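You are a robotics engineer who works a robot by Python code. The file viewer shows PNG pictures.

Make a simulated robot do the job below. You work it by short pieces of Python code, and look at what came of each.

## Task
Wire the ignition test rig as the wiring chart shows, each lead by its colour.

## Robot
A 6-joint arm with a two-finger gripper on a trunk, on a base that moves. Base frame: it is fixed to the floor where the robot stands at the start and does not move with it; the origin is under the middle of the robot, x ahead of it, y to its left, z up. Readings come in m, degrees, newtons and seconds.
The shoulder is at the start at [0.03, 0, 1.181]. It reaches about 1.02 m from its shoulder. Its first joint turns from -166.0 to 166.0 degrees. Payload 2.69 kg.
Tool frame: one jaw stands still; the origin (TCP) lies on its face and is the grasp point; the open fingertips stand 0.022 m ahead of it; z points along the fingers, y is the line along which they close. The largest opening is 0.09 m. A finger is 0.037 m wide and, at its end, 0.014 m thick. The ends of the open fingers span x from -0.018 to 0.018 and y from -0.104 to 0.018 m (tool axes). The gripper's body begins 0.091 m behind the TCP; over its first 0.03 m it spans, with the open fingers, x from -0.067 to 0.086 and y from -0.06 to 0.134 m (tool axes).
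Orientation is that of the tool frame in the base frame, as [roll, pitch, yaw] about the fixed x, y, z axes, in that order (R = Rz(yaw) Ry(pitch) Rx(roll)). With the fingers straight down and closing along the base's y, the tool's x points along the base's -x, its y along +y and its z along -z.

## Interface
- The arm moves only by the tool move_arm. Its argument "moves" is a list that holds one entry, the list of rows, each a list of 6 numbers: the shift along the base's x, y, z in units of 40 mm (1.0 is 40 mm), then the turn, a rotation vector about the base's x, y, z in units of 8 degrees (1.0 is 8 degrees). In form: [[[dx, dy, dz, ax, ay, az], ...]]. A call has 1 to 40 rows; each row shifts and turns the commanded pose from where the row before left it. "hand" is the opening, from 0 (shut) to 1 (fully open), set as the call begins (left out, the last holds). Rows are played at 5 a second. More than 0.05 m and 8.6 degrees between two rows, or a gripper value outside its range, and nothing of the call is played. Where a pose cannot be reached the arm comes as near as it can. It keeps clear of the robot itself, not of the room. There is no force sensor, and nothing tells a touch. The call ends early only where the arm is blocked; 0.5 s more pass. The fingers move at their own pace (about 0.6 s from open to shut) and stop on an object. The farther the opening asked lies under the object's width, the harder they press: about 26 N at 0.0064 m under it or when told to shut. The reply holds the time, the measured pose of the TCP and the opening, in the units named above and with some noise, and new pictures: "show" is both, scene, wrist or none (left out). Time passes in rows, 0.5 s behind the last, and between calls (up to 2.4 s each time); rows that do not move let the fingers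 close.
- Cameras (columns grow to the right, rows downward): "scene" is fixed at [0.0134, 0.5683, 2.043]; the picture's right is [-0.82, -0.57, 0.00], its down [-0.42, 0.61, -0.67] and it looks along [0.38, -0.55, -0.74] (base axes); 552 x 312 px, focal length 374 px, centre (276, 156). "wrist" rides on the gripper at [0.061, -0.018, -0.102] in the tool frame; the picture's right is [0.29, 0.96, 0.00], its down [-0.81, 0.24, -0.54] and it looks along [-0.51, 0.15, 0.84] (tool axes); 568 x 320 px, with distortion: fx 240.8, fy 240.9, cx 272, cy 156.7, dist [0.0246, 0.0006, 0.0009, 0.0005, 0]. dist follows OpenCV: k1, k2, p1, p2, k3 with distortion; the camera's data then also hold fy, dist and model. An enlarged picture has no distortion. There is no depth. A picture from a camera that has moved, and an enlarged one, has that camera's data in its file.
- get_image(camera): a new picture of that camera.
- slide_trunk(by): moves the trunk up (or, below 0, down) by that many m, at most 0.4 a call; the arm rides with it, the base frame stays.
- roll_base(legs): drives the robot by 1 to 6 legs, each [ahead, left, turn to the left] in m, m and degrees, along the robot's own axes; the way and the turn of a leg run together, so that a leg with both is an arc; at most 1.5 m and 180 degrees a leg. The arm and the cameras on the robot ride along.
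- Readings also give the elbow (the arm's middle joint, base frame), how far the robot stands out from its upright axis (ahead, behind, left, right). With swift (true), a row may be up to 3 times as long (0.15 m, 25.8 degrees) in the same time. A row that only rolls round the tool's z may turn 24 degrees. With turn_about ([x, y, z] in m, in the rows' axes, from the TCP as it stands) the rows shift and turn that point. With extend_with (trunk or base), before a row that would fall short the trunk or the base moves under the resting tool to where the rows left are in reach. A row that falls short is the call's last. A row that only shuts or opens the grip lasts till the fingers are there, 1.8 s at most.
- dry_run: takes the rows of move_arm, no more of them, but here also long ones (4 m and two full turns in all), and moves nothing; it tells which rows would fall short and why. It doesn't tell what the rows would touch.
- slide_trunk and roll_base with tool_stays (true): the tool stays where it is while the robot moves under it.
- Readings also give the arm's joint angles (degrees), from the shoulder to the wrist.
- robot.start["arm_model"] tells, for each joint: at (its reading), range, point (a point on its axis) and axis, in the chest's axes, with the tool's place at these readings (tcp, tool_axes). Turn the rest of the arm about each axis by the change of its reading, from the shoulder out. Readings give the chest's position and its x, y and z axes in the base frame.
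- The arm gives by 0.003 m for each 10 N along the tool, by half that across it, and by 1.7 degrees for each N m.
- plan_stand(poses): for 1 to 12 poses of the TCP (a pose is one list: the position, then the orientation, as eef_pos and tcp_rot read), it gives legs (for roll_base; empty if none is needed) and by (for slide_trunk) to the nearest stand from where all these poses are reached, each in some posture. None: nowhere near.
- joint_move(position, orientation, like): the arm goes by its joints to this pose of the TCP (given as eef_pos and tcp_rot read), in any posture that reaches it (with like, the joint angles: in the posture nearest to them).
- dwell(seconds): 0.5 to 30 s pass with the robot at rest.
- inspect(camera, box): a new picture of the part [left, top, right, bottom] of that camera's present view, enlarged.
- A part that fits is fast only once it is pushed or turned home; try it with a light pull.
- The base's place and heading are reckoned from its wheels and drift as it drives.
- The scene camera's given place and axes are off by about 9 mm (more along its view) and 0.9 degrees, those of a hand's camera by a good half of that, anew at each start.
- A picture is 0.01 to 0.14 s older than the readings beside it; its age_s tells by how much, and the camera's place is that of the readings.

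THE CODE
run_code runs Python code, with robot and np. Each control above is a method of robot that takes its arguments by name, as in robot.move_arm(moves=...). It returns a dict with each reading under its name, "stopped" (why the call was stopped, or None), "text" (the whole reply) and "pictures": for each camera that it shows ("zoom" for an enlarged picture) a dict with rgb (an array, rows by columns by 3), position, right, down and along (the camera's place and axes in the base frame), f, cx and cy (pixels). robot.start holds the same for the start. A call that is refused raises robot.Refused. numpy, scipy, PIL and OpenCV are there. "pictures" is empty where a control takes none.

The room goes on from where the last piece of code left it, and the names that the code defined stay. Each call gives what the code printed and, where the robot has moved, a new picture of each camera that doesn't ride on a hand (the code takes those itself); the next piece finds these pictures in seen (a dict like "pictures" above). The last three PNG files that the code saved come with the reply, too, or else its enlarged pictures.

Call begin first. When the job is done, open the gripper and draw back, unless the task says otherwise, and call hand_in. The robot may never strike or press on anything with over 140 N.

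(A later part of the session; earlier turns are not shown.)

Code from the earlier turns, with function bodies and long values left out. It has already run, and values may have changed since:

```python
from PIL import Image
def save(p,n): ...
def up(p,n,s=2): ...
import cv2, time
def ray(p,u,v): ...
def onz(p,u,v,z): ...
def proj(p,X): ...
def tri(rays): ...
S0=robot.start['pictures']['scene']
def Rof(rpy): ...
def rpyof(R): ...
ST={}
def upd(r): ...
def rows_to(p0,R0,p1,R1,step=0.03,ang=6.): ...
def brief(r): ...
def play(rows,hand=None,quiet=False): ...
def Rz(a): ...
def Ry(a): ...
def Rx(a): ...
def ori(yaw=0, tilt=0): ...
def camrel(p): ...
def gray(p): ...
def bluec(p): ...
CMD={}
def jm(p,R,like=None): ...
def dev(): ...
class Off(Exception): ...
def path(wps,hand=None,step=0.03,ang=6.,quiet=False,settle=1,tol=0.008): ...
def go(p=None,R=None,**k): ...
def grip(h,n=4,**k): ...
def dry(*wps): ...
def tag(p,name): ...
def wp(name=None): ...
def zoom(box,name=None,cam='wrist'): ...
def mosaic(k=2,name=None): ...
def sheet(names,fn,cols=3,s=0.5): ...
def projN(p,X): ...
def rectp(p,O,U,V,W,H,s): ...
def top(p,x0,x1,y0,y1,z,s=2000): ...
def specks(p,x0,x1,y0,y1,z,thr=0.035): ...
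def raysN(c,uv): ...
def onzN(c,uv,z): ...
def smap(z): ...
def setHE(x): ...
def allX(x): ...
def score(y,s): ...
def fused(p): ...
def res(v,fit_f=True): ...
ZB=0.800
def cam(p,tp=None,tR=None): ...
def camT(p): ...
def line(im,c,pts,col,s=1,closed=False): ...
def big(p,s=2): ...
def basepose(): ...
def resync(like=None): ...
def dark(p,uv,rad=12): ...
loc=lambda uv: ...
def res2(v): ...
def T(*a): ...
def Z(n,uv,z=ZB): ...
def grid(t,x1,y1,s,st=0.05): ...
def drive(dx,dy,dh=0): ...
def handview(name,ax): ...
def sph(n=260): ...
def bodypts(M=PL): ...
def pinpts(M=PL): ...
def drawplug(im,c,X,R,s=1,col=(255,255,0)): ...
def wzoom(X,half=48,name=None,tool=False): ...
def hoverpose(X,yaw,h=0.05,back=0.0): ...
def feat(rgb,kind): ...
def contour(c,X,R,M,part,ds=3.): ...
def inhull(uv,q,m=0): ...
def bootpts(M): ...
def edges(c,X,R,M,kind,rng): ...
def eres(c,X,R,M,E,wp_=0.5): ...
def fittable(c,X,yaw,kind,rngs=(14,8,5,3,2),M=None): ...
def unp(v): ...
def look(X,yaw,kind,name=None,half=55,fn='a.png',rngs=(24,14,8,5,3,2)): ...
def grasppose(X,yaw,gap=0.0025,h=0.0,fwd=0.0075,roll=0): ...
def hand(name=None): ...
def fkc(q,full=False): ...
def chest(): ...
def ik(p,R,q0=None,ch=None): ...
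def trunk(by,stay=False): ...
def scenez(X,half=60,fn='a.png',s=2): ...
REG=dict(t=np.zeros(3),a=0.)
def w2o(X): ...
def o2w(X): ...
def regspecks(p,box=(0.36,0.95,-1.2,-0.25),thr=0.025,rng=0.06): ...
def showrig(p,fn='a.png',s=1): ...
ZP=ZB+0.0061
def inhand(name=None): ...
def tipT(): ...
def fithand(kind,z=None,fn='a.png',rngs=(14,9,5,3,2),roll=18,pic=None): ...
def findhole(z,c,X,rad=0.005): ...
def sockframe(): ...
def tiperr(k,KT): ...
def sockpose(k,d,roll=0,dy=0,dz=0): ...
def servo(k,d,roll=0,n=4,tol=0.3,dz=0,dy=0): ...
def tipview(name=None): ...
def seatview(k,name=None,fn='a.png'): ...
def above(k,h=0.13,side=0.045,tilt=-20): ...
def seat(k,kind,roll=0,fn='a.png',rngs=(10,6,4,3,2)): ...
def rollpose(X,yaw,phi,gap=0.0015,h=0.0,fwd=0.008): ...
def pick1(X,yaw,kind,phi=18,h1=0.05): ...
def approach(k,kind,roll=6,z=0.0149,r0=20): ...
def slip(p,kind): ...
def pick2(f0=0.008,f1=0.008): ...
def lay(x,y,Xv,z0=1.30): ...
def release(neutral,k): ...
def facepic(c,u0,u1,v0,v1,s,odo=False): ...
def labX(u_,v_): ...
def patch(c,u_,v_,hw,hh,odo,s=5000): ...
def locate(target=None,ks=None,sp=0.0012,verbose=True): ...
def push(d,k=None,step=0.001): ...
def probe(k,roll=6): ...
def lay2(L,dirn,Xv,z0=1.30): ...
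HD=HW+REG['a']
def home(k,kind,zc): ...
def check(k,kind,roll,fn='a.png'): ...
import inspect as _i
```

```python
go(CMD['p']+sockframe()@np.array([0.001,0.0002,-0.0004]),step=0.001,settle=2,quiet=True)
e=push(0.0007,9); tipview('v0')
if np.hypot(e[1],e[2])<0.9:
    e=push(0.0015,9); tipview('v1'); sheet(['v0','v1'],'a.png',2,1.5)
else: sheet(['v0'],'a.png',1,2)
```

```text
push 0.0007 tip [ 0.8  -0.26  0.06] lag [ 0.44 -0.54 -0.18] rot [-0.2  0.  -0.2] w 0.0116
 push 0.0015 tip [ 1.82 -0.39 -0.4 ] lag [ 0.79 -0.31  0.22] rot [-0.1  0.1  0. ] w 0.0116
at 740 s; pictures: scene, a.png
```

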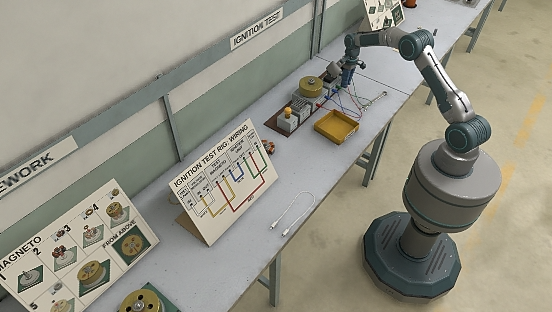

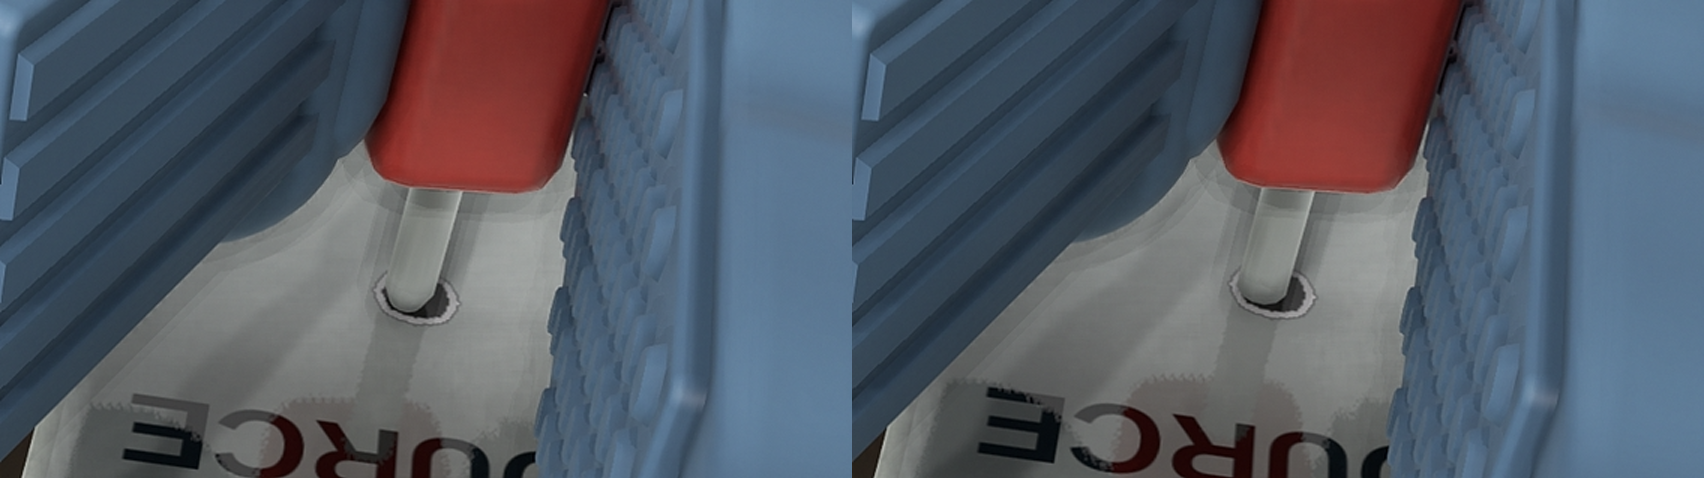

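```python
e=push(0.0015,9); tipview('v0'); e=push(0.0015,9); tipview('v1'); sheet(['v0','v1'],'a.png',2,1.5)
```

```text
push 0.0015 tip [ 3.01  0.37 -0.48] lag [ 1.14 -1.07  0.26] rot [-0.1  0.2  0. ] w 0.0116
 push 0.0015 tip [ 3.61  0.31 -0.43] lag [ 2.   -0.94  0.16] rot [0.  0.3 0.1] w 0.0116
at 741 s; pictures: scene, a.png
```

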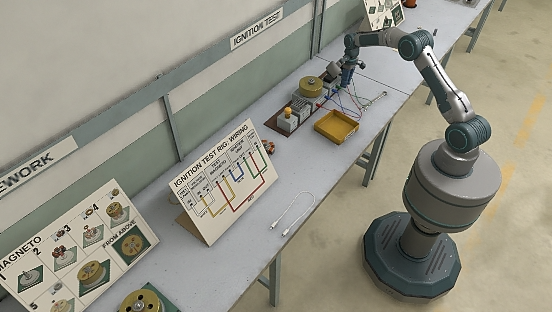

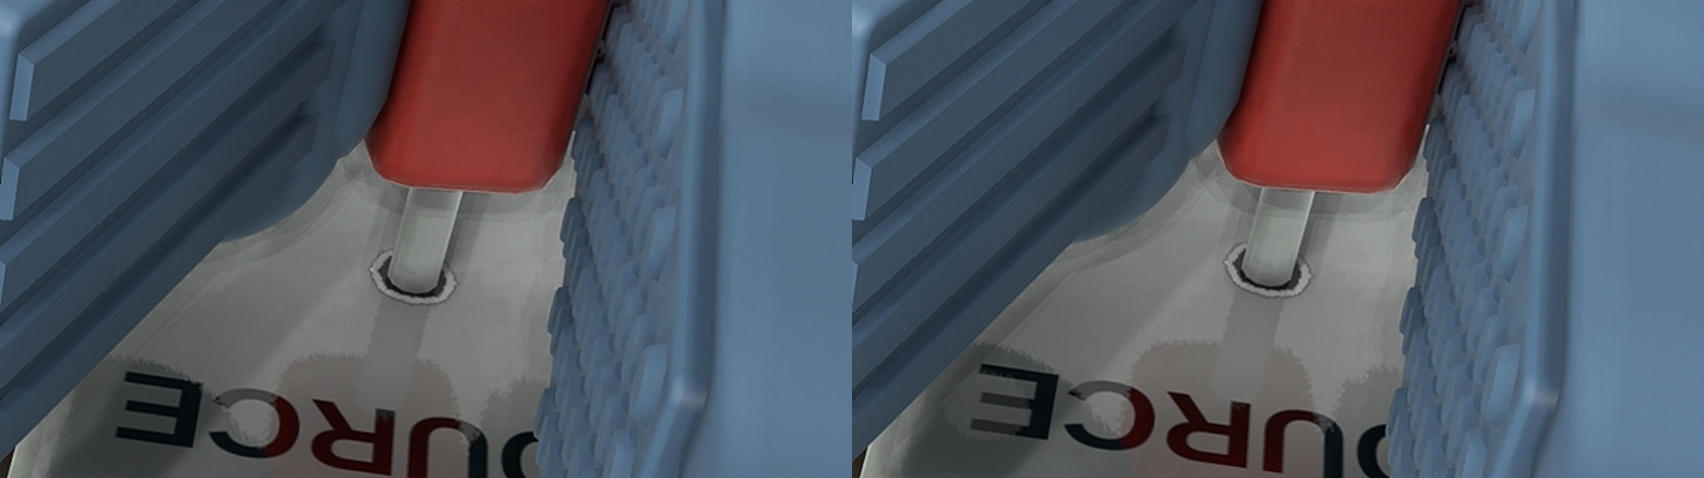

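```python
home(9,'col',0.0143)
```

```text
push 0.002 tip [ 5.01  0.26 -0.22] lag [ 2.26 -0.97  0.15] rot [-0.1  0.3  0.1] w 0.0116
   depth 5.00 slip 0.00 lag 2.26
 push 0.002 tip [ 7.08  0.27 -0.21] lag [ 2.14 -0.98  0.21] rot [-0.1  0.2  0.1] w 0.0116
   depth 7.07 slip 0.01 lag 2.14
 push 0.002 tip [ 8.83  0.35 -0.35] lag [ 2.4  -1.05  0.23] rot [0.  0.4 0.1] w 0.0116
   depth 8.82 slip 0.01 lag 2.40
 push 0.002 tip [ 9.19  0.47 -0.35] lag [ 3.98 -1.24  0.26] rot [-0.1  0.3  0. ] w 0.0116
   depth 9.18 slip 0.01 lag 3.98
 push 0.002 tip [10.15  0.43 -0.32] lag [ 5.22 -1.22  0.11] rot [ 0.   0.6 -0.2] w 0.0116
   depth 10.13 slip 0.02 lag 5.22
labels 3 hole False shift [-3.23 -0.01  0.17 -0.02] rms 0.22
 push 0.002 tip [14.4   0.6  -0.39] lag [ 3.   -1.35  0.28] rot [-0.1  0.4 -0.1] w 0.0116
   depth 14.42 slip -0.02 lag 3.00
 push 0.0012 tip [14.52  0.58 -0.47] lag [ 3.99 -1.39  0.34] rot [-0.1  0.4 -0.2] w 0.0116
   depth 14.52 slip 0.00 lag 3.99
 push 0.0012 tip [14.43  0.48 -0.37] lag [ 5.25 -1.36  0.21] rot [-0.2  0.5 -0.3] w 0.0116
   depth 14.42 slip 0.01 lag 5.25
 push -0.0052 tip [14.49  0.62 -0.45] lag [ 0.15 -1.49  0.53] rot [-0.3  0.  -0.3] w 0.0116
 push -0.0022 tip [14.68  0.88 -0.7 ] lag [-2.28 -1.68  0.85] rot [-0.2 -0.2 -0.1] w 0.0116
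slip after pull 0.01
at 751 s; pictures: scene, a.png
```

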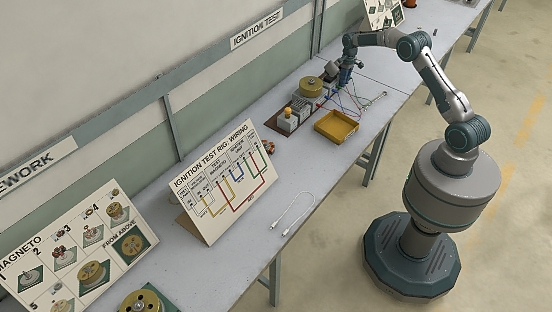

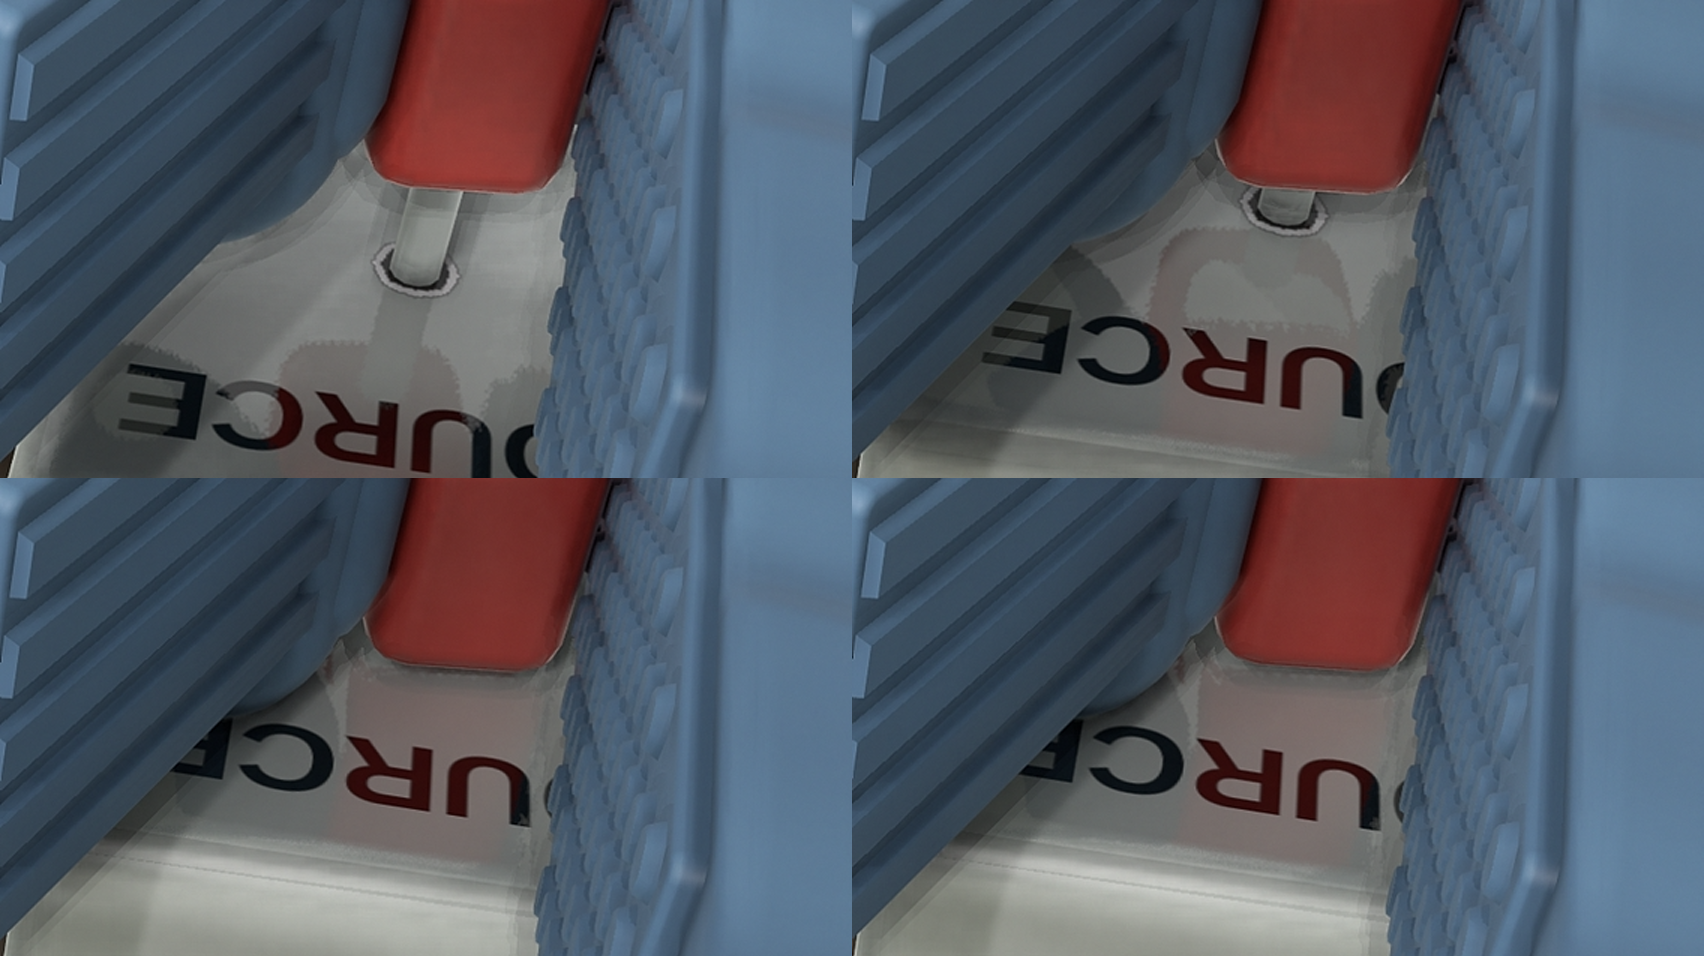

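```python
release(0.002,9); o=check(9,'col',-10,'a.png'); m=mosaic(3,'after9'); showrig(m,'b.png')
```

```text
t 758.1 cmd [ 0.5951 -0.9724  0.9304] dev mm [-0.4  1.4 -2.2] deg [-0.2  0.2 -0.1] w 0.0168 q [22.6, 48.5, 0.0, 65.5, 6.0, 68.0, -23.0]
labels 14 hole False shift [1.   1.5  0.36 0.03] rms 0.14
socket 9 gap mm -0.07 roll -11.9 side 0.11 med 0.25
at 759 s; pictures: scene, a.png, b.png
```

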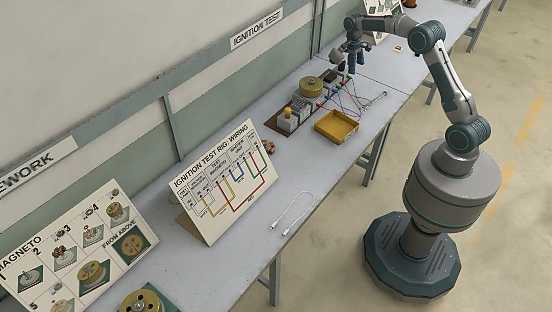

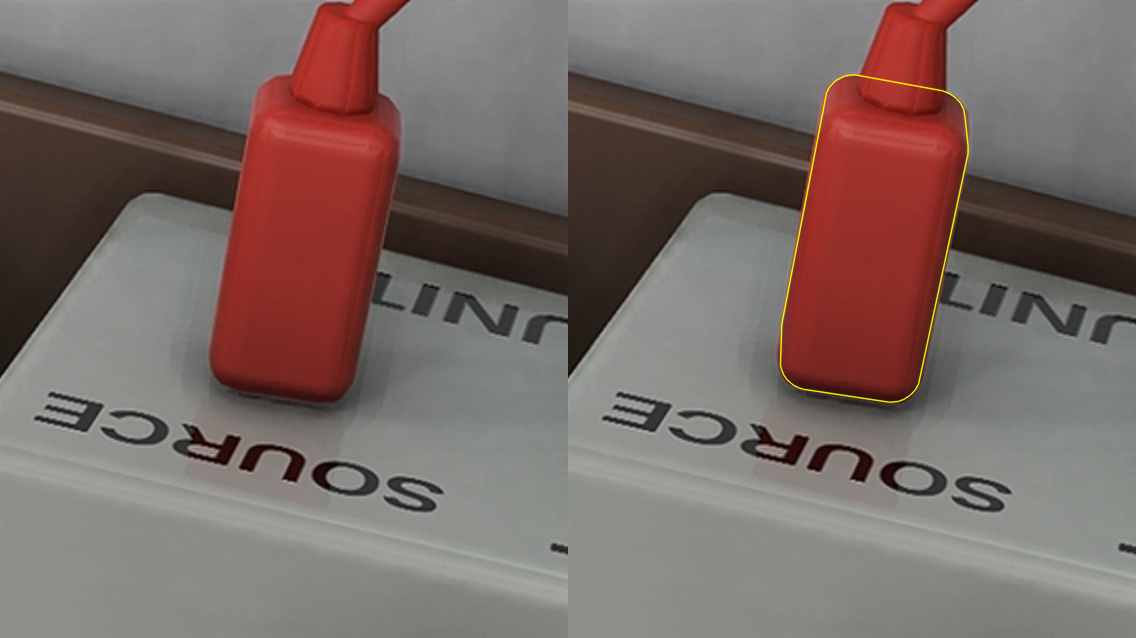

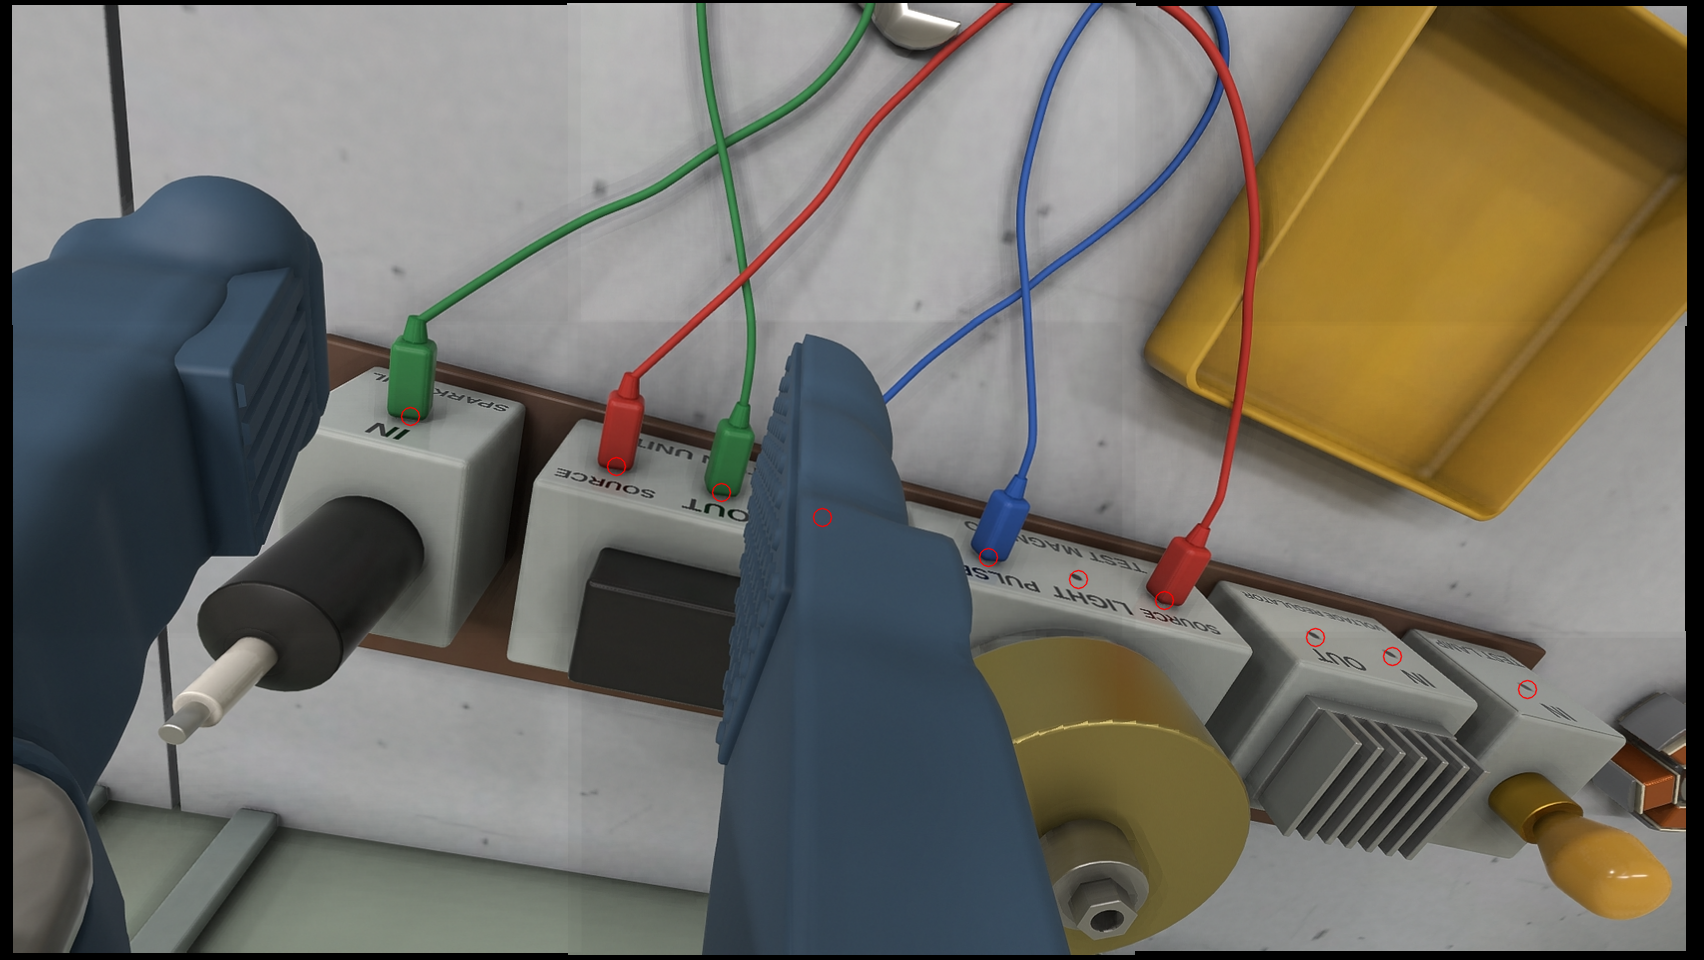

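```python
go([0.55,-0.85,1.15],ori(HD,0),settle=1)
print(ST['r']['text'])
print(robot.start['arm_model'])
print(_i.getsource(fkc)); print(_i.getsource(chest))
print(REG)
```

```text
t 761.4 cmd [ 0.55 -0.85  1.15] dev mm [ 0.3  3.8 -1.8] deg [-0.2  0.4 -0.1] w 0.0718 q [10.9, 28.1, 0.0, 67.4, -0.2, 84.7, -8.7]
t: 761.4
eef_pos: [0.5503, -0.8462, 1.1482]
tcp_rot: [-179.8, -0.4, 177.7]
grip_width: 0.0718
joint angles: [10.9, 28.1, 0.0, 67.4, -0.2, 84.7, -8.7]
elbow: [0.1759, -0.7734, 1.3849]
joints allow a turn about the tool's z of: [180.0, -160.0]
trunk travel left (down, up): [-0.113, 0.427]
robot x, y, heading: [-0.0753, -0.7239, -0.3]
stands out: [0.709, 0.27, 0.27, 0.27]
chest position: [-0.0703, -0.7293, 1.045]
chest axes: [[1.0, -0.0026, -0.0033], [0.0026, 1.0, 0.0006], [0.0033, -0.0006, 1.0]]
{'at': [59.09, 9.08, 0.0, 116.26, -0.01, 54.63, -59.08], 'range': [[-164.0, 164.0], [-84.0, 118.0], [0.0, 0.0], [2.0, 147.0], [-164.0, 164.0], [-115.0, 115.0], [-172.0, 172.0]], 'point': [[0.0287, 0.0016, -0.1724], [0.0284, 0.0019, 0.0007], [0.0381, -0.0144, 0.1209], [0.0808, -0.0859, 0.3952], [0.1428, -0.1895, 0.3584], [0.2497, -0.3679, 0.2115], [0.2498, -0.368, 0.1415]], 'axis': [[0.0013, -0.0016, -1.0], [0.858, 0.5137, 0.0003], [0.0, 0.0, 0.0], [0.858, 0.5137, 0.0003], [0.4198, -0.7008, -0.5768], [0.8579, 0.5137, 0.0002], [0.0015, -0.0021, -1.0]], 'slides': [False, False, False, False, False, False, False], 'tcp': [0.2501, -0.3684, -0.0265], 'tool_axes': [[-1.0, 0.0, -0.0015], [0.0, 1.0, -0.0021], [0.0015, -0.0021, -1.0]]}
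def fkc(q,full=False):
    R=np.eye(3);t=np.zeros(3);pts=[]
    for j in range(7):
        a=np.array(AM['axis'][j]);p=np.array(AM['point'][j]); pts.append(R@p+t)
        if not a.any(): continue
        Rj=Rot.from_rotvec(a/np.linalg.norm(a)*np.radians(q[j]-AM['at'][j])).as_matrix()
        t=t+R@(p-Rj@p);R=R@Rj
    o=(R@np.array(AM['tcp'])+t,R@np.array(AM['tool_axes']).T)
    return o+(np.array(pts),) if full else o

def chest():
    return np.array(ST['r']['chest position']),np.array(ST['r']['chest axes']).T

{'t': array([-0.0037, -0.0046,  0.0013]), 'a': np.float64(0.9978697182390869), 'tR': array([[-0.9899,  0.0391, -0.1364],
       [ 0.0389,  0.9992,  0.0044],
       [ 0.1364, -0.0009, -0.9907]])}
at 761 s; pictures: scene
```

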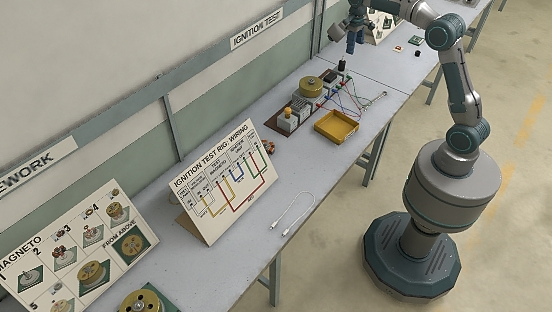

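```python
go([0.36,-0.72,1.12],ori(0,0),settle=1)
trunk(0.29)
drive(0.0,0.27)
for ch in ([0.15,-0.45,1.33],[0.18,-0.45,1.33],[0.2,-0.42,1.33],[0.2,-0.42,1.28]):
    p,R=rollpose([0.831,-0.138],-102,14,0,0); q,e=ik(p,R,ch=ch); print(ch,q,e,(fkc(q,True)[2][[3,5]]+ch).round(3))
```

```text
t 763.6 cmd [ 0.36 -0.72  1.12] dev mm [-1.8  2.   0.5] deg [-0.1  0.2  0.2] w 0.0718 q [-1.7, -0.5, 0.0, 110.7, -0.1, 69.9, 1.4]
trunk [-0.403, 0.137] dev [-1.2  1.8 -0.5]
[-0.0763, -0.4641, 0.3] None [0.3561, -0.4487, 1.4101] [-179.9, -0.3, -179.5]
t 770.6 p [0.3562, -0.4487, 1.4092] rpy [180.0, -0.3, 180.0] w 0.0718 q [-1.9, -0.7, 0.0, 110.4, 0.0, 70.5, 2.1] stop None
[0.15, -0.45, 1.33] [-28.7  88.1   0.   50.1 -17.   32.3 144.4] 0.0 [[ 0.535 -0.253  1.305]
 [ 0.78  -0.119  1.052]]
[0.18, -0.45, 1.33] [-30.   84.3   0.   59.7 -20.6  27.1 149.6] 0.0 [[ 0.561 -0.244  1.332]
 [ 0.78  -0.119  1.052]]
[0.2, -0.42, 1.33] [-28.5  80.7   0.   69.4 -25.5  21.1 153.7] 0.0 [[ 0.586 -0.224  1.357]
 [ 0.78  -0.119  1.053]]
[0.2, -0.42, 1.28] [-28.5  74.2   0.   74.8 155.6 -22.  -27.5] 0.0 [[ 0.581 -0.227  1.353]
 [ 0.781 -0.119  1.053]]
at 771 s; pictures: scene
```

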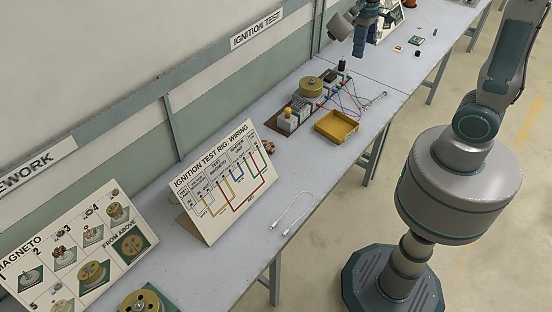

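```python
drive(0.25,0.05)
print(ST['r']['stands out'],ST['r']['chest position'])
go([0.72,-0.36,1.32],ori(0,0),settle=3)
m1=mosaic(3,'y1'); Image.fromarray(m1['rgb']).save('a.png')
```

```text
[0.1758, -0.4148, 0.4] None [0.6086, -0.3994, 1.4092] [-180.0, -0.1, -179.9]
t 774.5 p [0.6088, -0.3986, 1.41] rpy [-180.0, -0.1, -179.9] w 0.0718 q [-2.0, -0.8, 0.0, 110.7, 0.0, 70.1, 2.1] stop None
[0.512, 0.27, 0.27, 0.27] [0.1814, -0.414, 1.3312]
t 776.4 cmd [ 0.72 -0.36  1.32] dev mm [ 0.2 -1.8  0.9] deg [-0.   0.1  0.1] w 0.0718 q [-5.9, 18.0, 0.0, 100.8, 0.0, 61.1, 6.0]
at 776 s; pictures: scene, a.png
```

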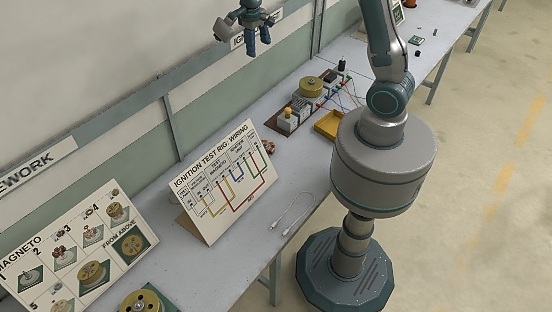

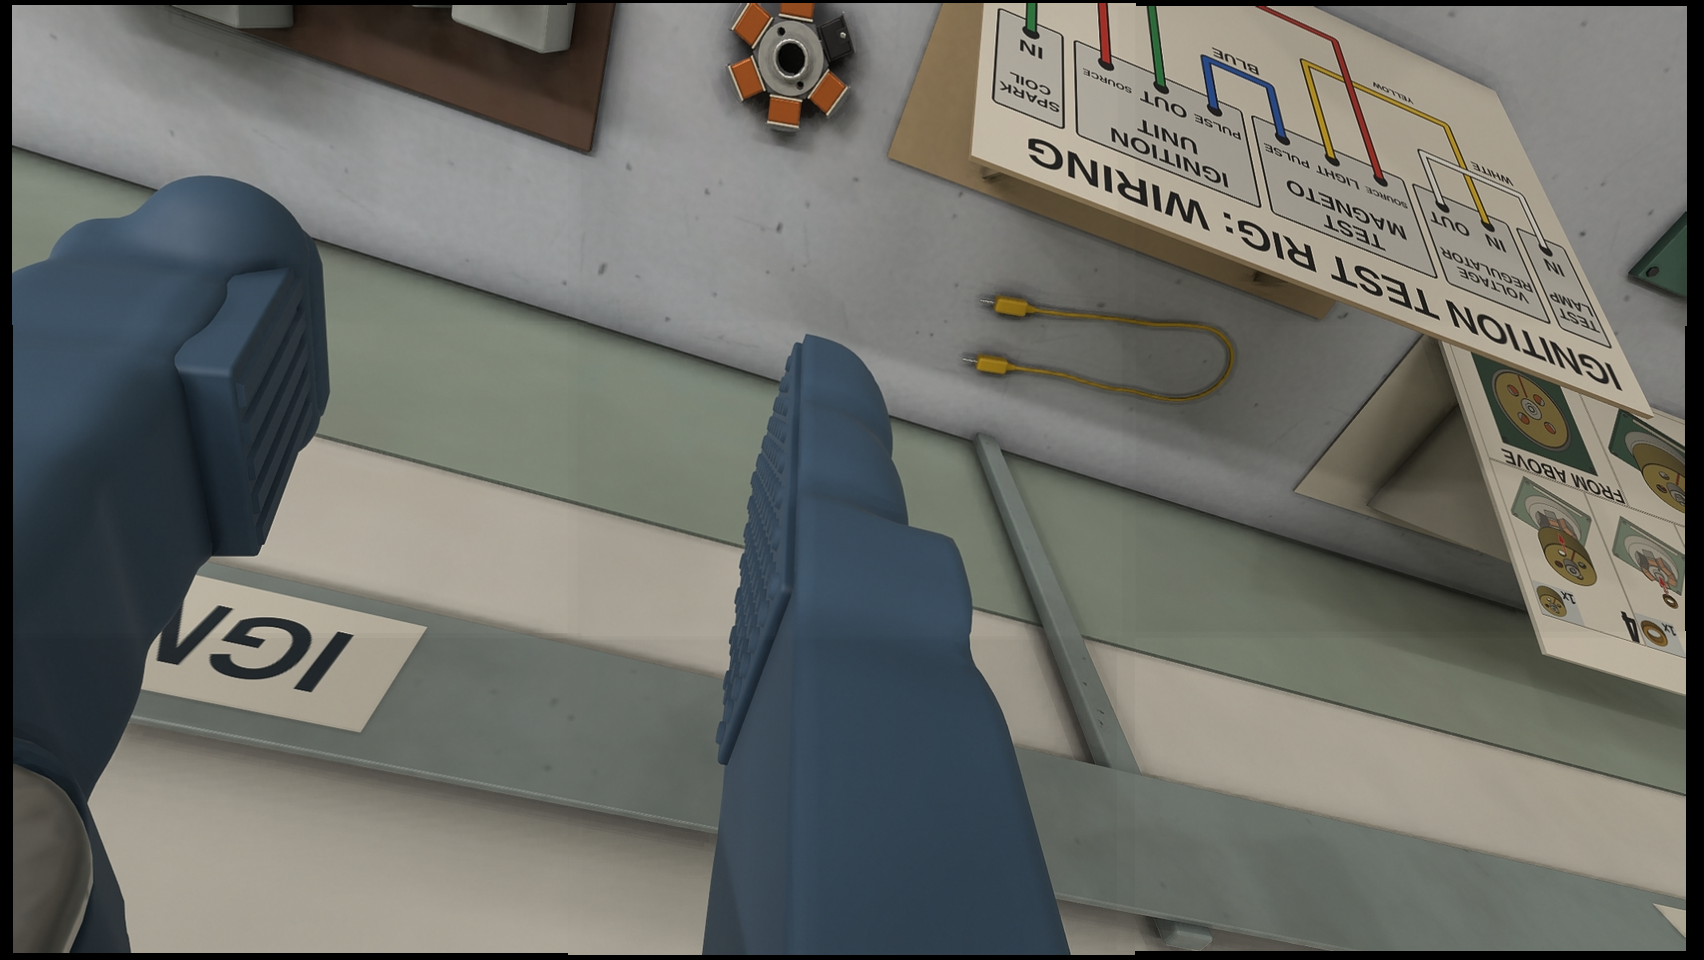

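```python
go([0.76,-0.22,1.30],ori(0,-15),settle=3)
m2=mosaic(3,'y2'); Image.fromarray(m2['rgb']).save('a.png')
go([0.76,-0.36,1.22],ori(0,-15),settle=3)
m3=mosaic(3,'y3'); Image.fromarray(m3['rgb']).save('b.png')
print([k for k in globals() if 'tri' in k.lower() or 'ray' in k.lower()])
```

```text
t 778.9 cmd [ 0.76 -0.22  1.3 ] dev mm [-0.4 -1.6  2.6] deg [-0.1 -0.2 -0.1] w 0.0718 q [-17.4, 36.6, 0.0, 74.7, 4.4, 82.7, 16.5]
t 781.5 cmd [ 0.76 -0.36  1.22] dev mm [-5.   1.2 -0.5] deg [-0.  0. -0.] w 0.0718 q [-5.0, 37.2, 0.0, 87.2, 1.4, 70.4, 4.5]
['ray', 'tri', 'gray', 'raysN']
at 781 s; pictures: scene, a.png, b.png
```

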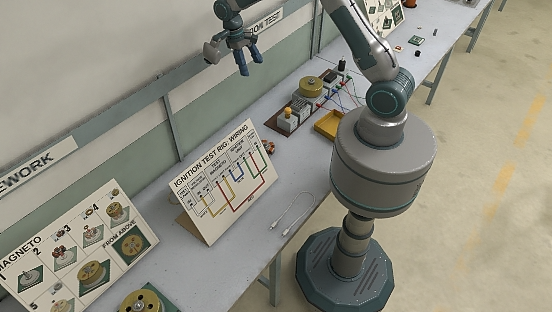

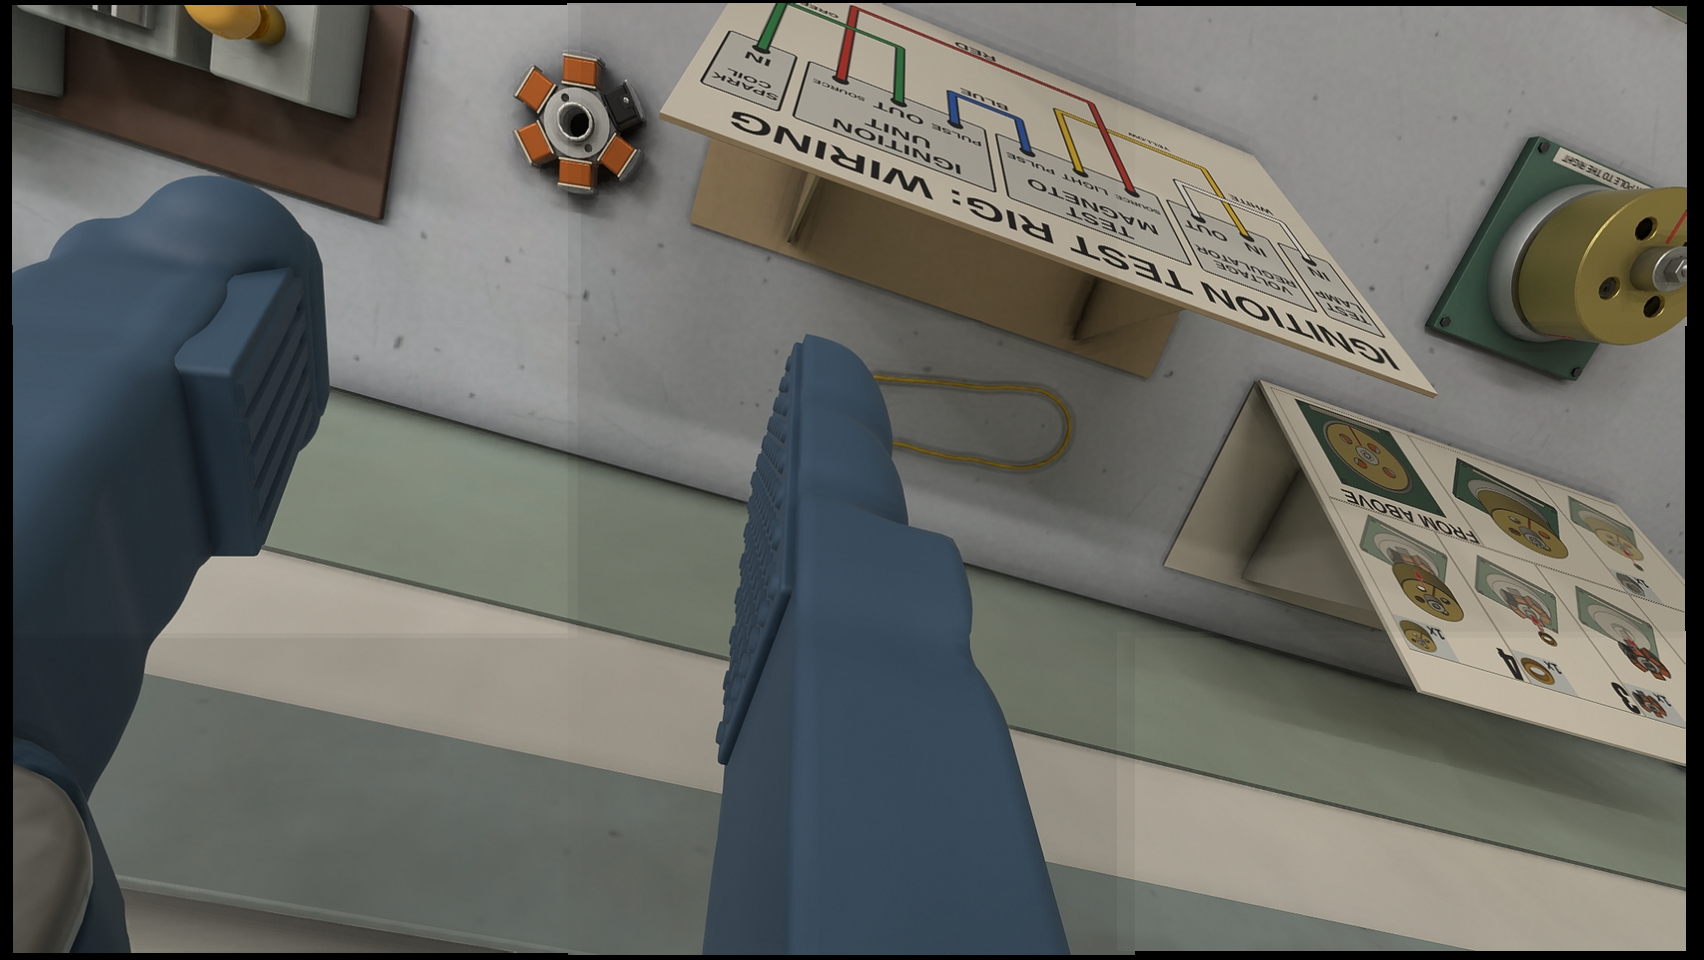

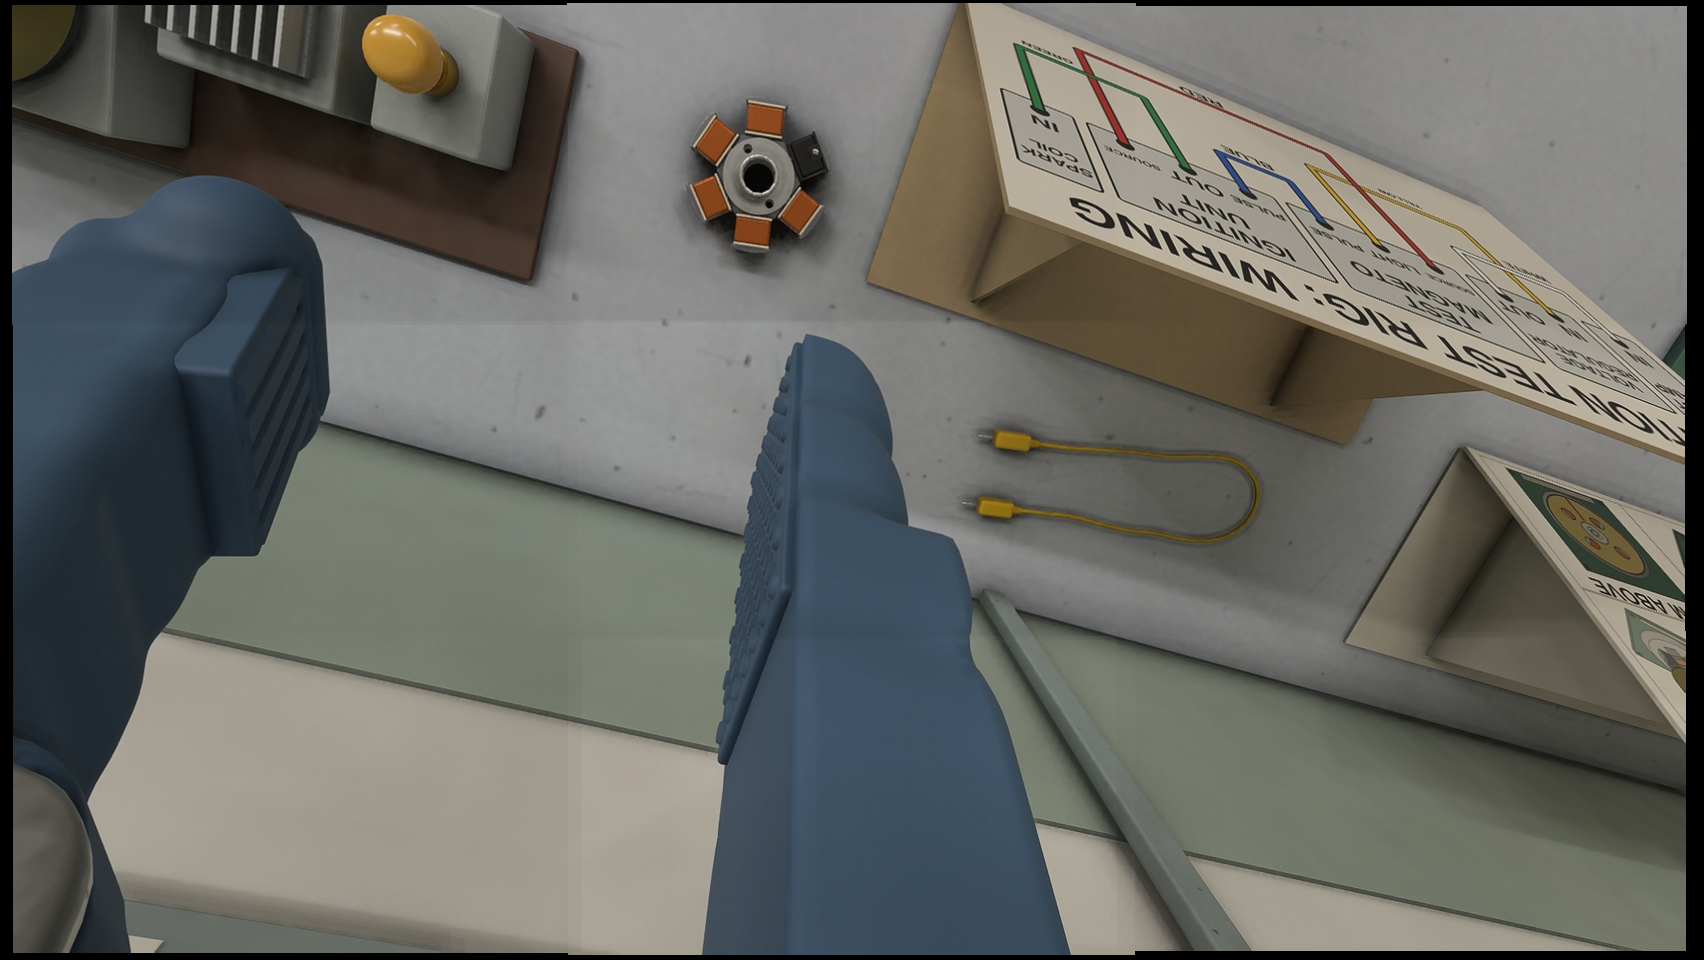

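```python
c1,c2,c3=cam(m1),cam(m2),cam(m3)
def T3(obs):
    A=np.zeros((3,3));b=np.zeros(3);rs=[]
    for c,uv in obs:
        d=c['right']*(uv[0]-c['cx'])/c['f']+c['down']*(uv[1]-c['cy'])/c['f']+c['along']; d=d/np.linalg.norm(d)
        M=np.eye(3)-np.outer(d,d);A+=M;b+=M@c['position'];rs.append((M,c['position']))
    X=np.linalg.solve(A,b); return X.round(4),[round(float(np.linalg.norm(M@(X-p))*1e3),1) for M,p in rs]
print('top right back',T3([(c1,(968,161)),(c2,(660,116)),(c3,(1004,215))]))
print('top left back',T3([(c1,(1651,418)),(c2,(1436,396))]))
print('base back right',T3([(c1,(888,157)),(c2,(690,222)),(c3,(866,281))]))
print('base back left',T3([(c1,(1323,319)),(c2,(1150,377)),(c3,(1348,443))]))
print('strut foot',T3([(c2,(789,241)),(c3,(974,301))]))
print('post foot',T3([(c1,(982,436)),(c3,(988,592))]))
print('sign corner',T3([(c1,(426,627)),(c3,(164,940))]))
for c,pts in ((c1,[(1011,306),(992,364),(780,383),(330,243),(1400,566)]),(c3,[(1012,441),(995,508),(740,541),(330,423),(1400,712)])):
    print(onzN(c,np.array(pts[:2],float),ZP).round(4),onzN(c,np.array(pts[2:],float),ZB).round(4))
```

```text
top right back (array([ 0.6895, -0.2852,  1.0605]), [0.7, 1.6, 1.0])
top left back (array([0.7021, 0.133 , 1.065 ]), [0.1, 0.1])
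base back right (array([ 0.7295, -0.2858,  0.7984]), [0.7, 0.7, 0.7])
base back left (array([0.7422, 0.1343, 0.8005]), [0.9, 0.4, 0.8])
strut foot (array([ 0.7208, -0.2058,  0.8014]), [0.1, 0.1])
post foot (array([ 0.946 , -0.1067,  0.7922]), [0.8, 0.8])
sign corner (array([ 0.9266, -0.4684,  1.1852]), [0.3, 0.3])
[[ 0.8122 -0.1411  0.8061]
 [ 0.8677 -0.1342  0.8061]] [[ 0.9456 -0.3153  0.8   ]
 [ 0.9306 -0.7137  0.8   ]
 [ 0.9611  0.4032  0.8   ]]
[[ 0.8125 -0.1415  0.8061]
 [ 0.8682 -0.1348  0.8061]] [[ 0.9487 -0.3234  0.8   ]
 [ 0.9326 -0.6319  0.8   ]
 [ 0.964   0.3194  0.8   ]]
at 781 s; pictures: none, as the robot has not moved
```

```python
go([0.62,-0.30,1.33],ori(0,0),hand=0.3,settle=1)
d=np.array([0.60,-0.2,1.42])-np.array(S0['position']); print(d/np.linalg.norm(d))
# hand axis across the line of sight: fingers lean to the robot's left/back
HV=[]
Rb=Rz(-50)@Ry(25)@Rz(50)
for yw in (0,45,90,120,-45,-90):
    q,e=ik([0.58,-0.2,1.30],Rb@ori(yw,0)); print(yw,q,e)
z=scenez(CMD['p']+[0,0,0.12],95,'a.png',2)
```

```text
t 783.6 cmd [ 0.62 -0.3   1.33] dev mm [-0.2  1.3  2.3] deg [ 0.  -0.1  0.1] w 0.0269 q [-15.6, 6.3, 0.0, 114.9, -0.1, 58.7, 15.7]
[ 0.5101 -0.6681 -0.5417]
0 [-17.   13.9   0.  114.2  25.7  64.4   3.3] 0.0
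45 [-17.   13.9   0.  114.2  25.7  64.4 -41.7] 0.0
90 [-17.   13.9   0.  114.2  25.7  64.4 -86.7] 0.0
120 [ -17.    14.     0.   114.2   25.7   64.4 -116.7] 0.0
-45 [-17.   14.    0.  114.2  25.7  64.4  48.3] 0.0
-90 [-17.   14.    0.  114.2  25.7  64.4  93.3] 0.0
at 784 s; pictures: scene, a.png
```

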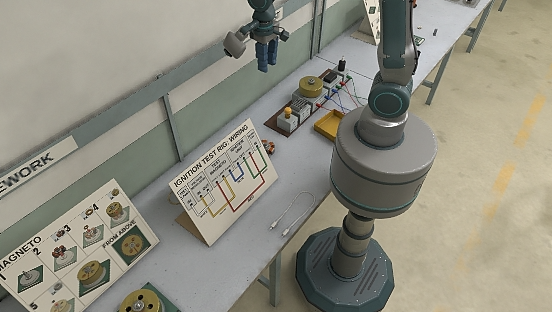

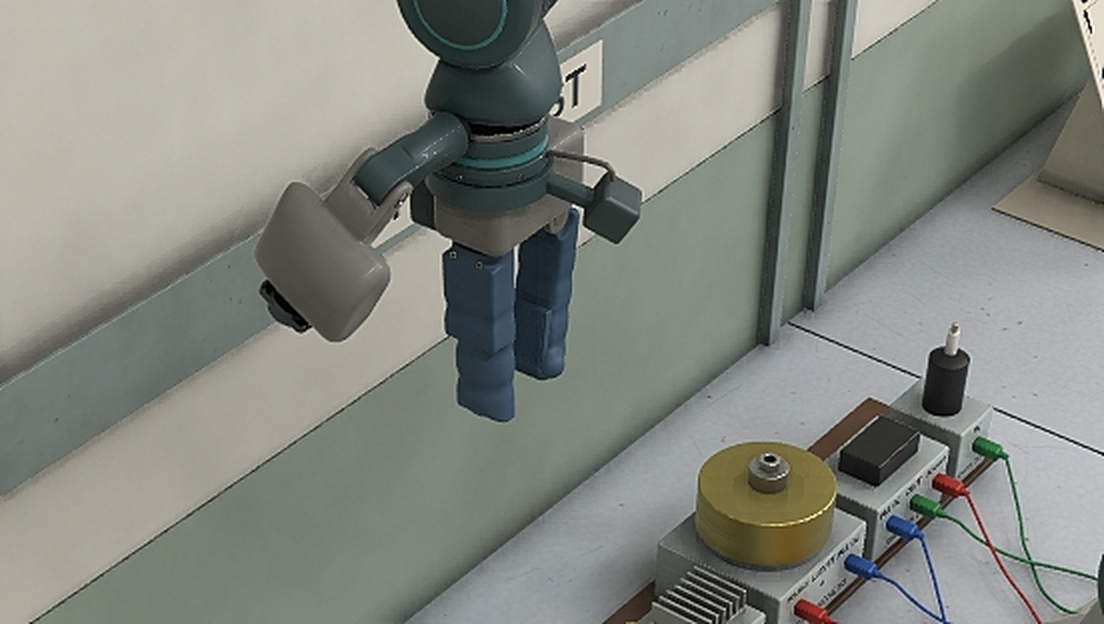

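```python
Rb=Rz(-50)@Ry(30)@Rz(50); pH=np.array([0.50,-0.12,1.22])
def shot():
    z=scenez(CMD['p']-CMD['R'][:,2]*0.13,125,None); return z
BG=None
HV=[]
for yw in (-90,-60,-30,0,30,60,90):
    go(pH,Rb@ori(yw,0),hand=0.225,settle=3,quiet=True)
    z=shot(); HV.append((z,CMD['p'].copy(),CMD['R'].copy(),yw))
ims=[cv2.resize(h[0]['rgb'],None,fx=1,fy=1) for h in HV]
Image.fromarray(np.vstack([np.hstack([i[:,100:452] for i in ims[:4]]),np.hstack([i[:,100:452] for i in ims[4:]+ims[:1]])])).save('a.png')
```

```text
at 798 s; pictures: scene, a.png
```

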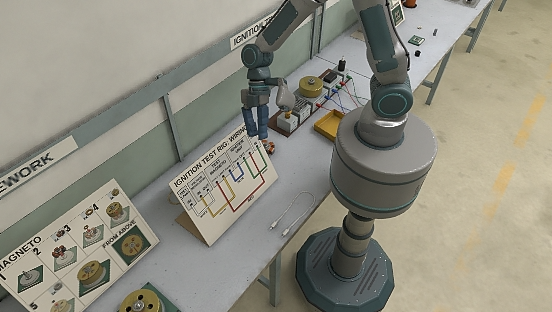

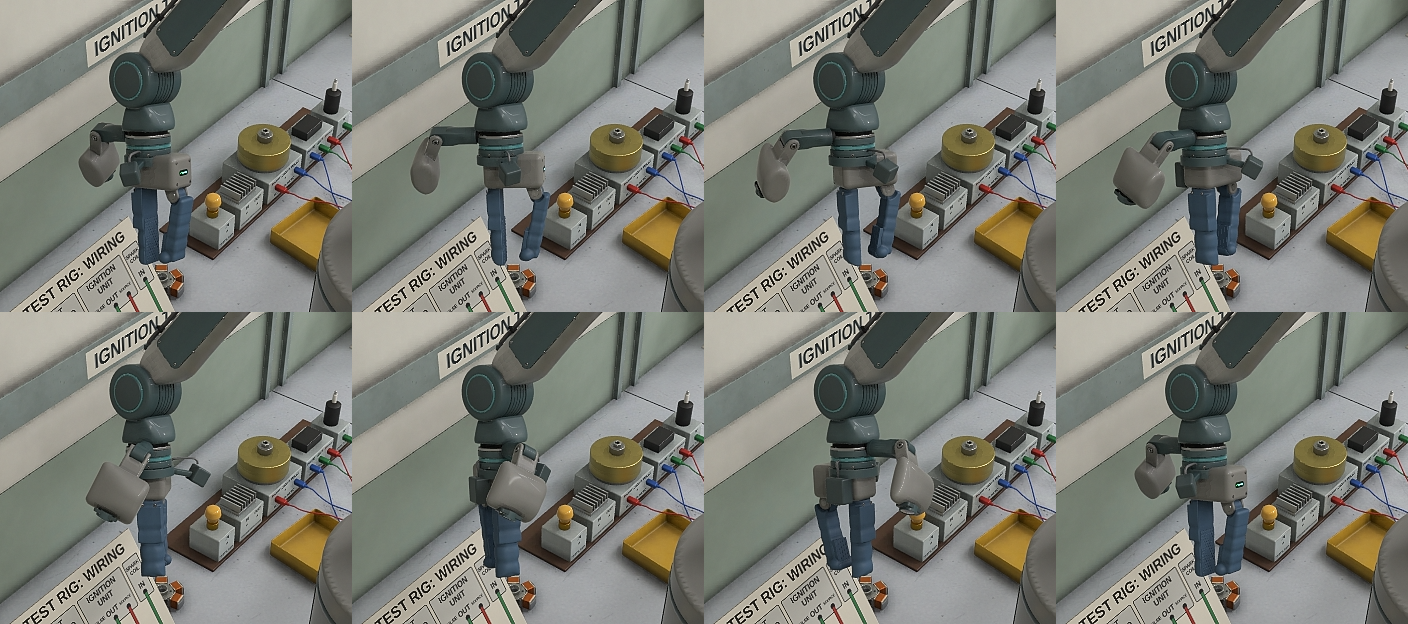

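```python
outs=[]
for idx,ax in ((1,1),(4,0),(2,1)):
    z,p,R,yw=HV[idx]; c=dict(z)
    for k_ in ('position','right','down','along'): c[k_]=np.array(c[k_])
    e=np.eye(3)[ax]
    print(yw,(R.T@(p-c['position'])/np.linalg.norm(p-c['position'])).round(2))
    t=rectp(c,p+R@(e*0.17+[0,0,-0.36]),-(R@e),R[:,2],int(0.32*1800),int(0.42*1800),1800)
    t=t.copy()
    for u in np.arange(-0.14,0.17,0.02):
        q=int((0.17-u)*1800); cv2.line(t,(q,0),(q,t.shape[0]),(255,255,0) if abs(u)>1e-6 else (255,0,0),1); cv2.putText(t,'%d'%round(u*100),(q+1,12),0,0.4,(255,0,0))
    for v in np.arange(-0.34,0.06,0.02):
        r=int((v+0.36)*1800); cv2.line(t,(0,r),(8,r),(255,0,0),1); cv2.putText(t,'%d'%round(v*100),(8,r+4),0,0.4,(255,0,0))
    outs.append(t)
Image.fromarray(np.hstack(outs)).save('a.png')
```

```text
-60 [-0.96  0.11  0.25]
30 [-0.11 -0.96  0.25]
-30 [-0.89 -0.39  0.25]
at 798 s; pictures: a.png
```

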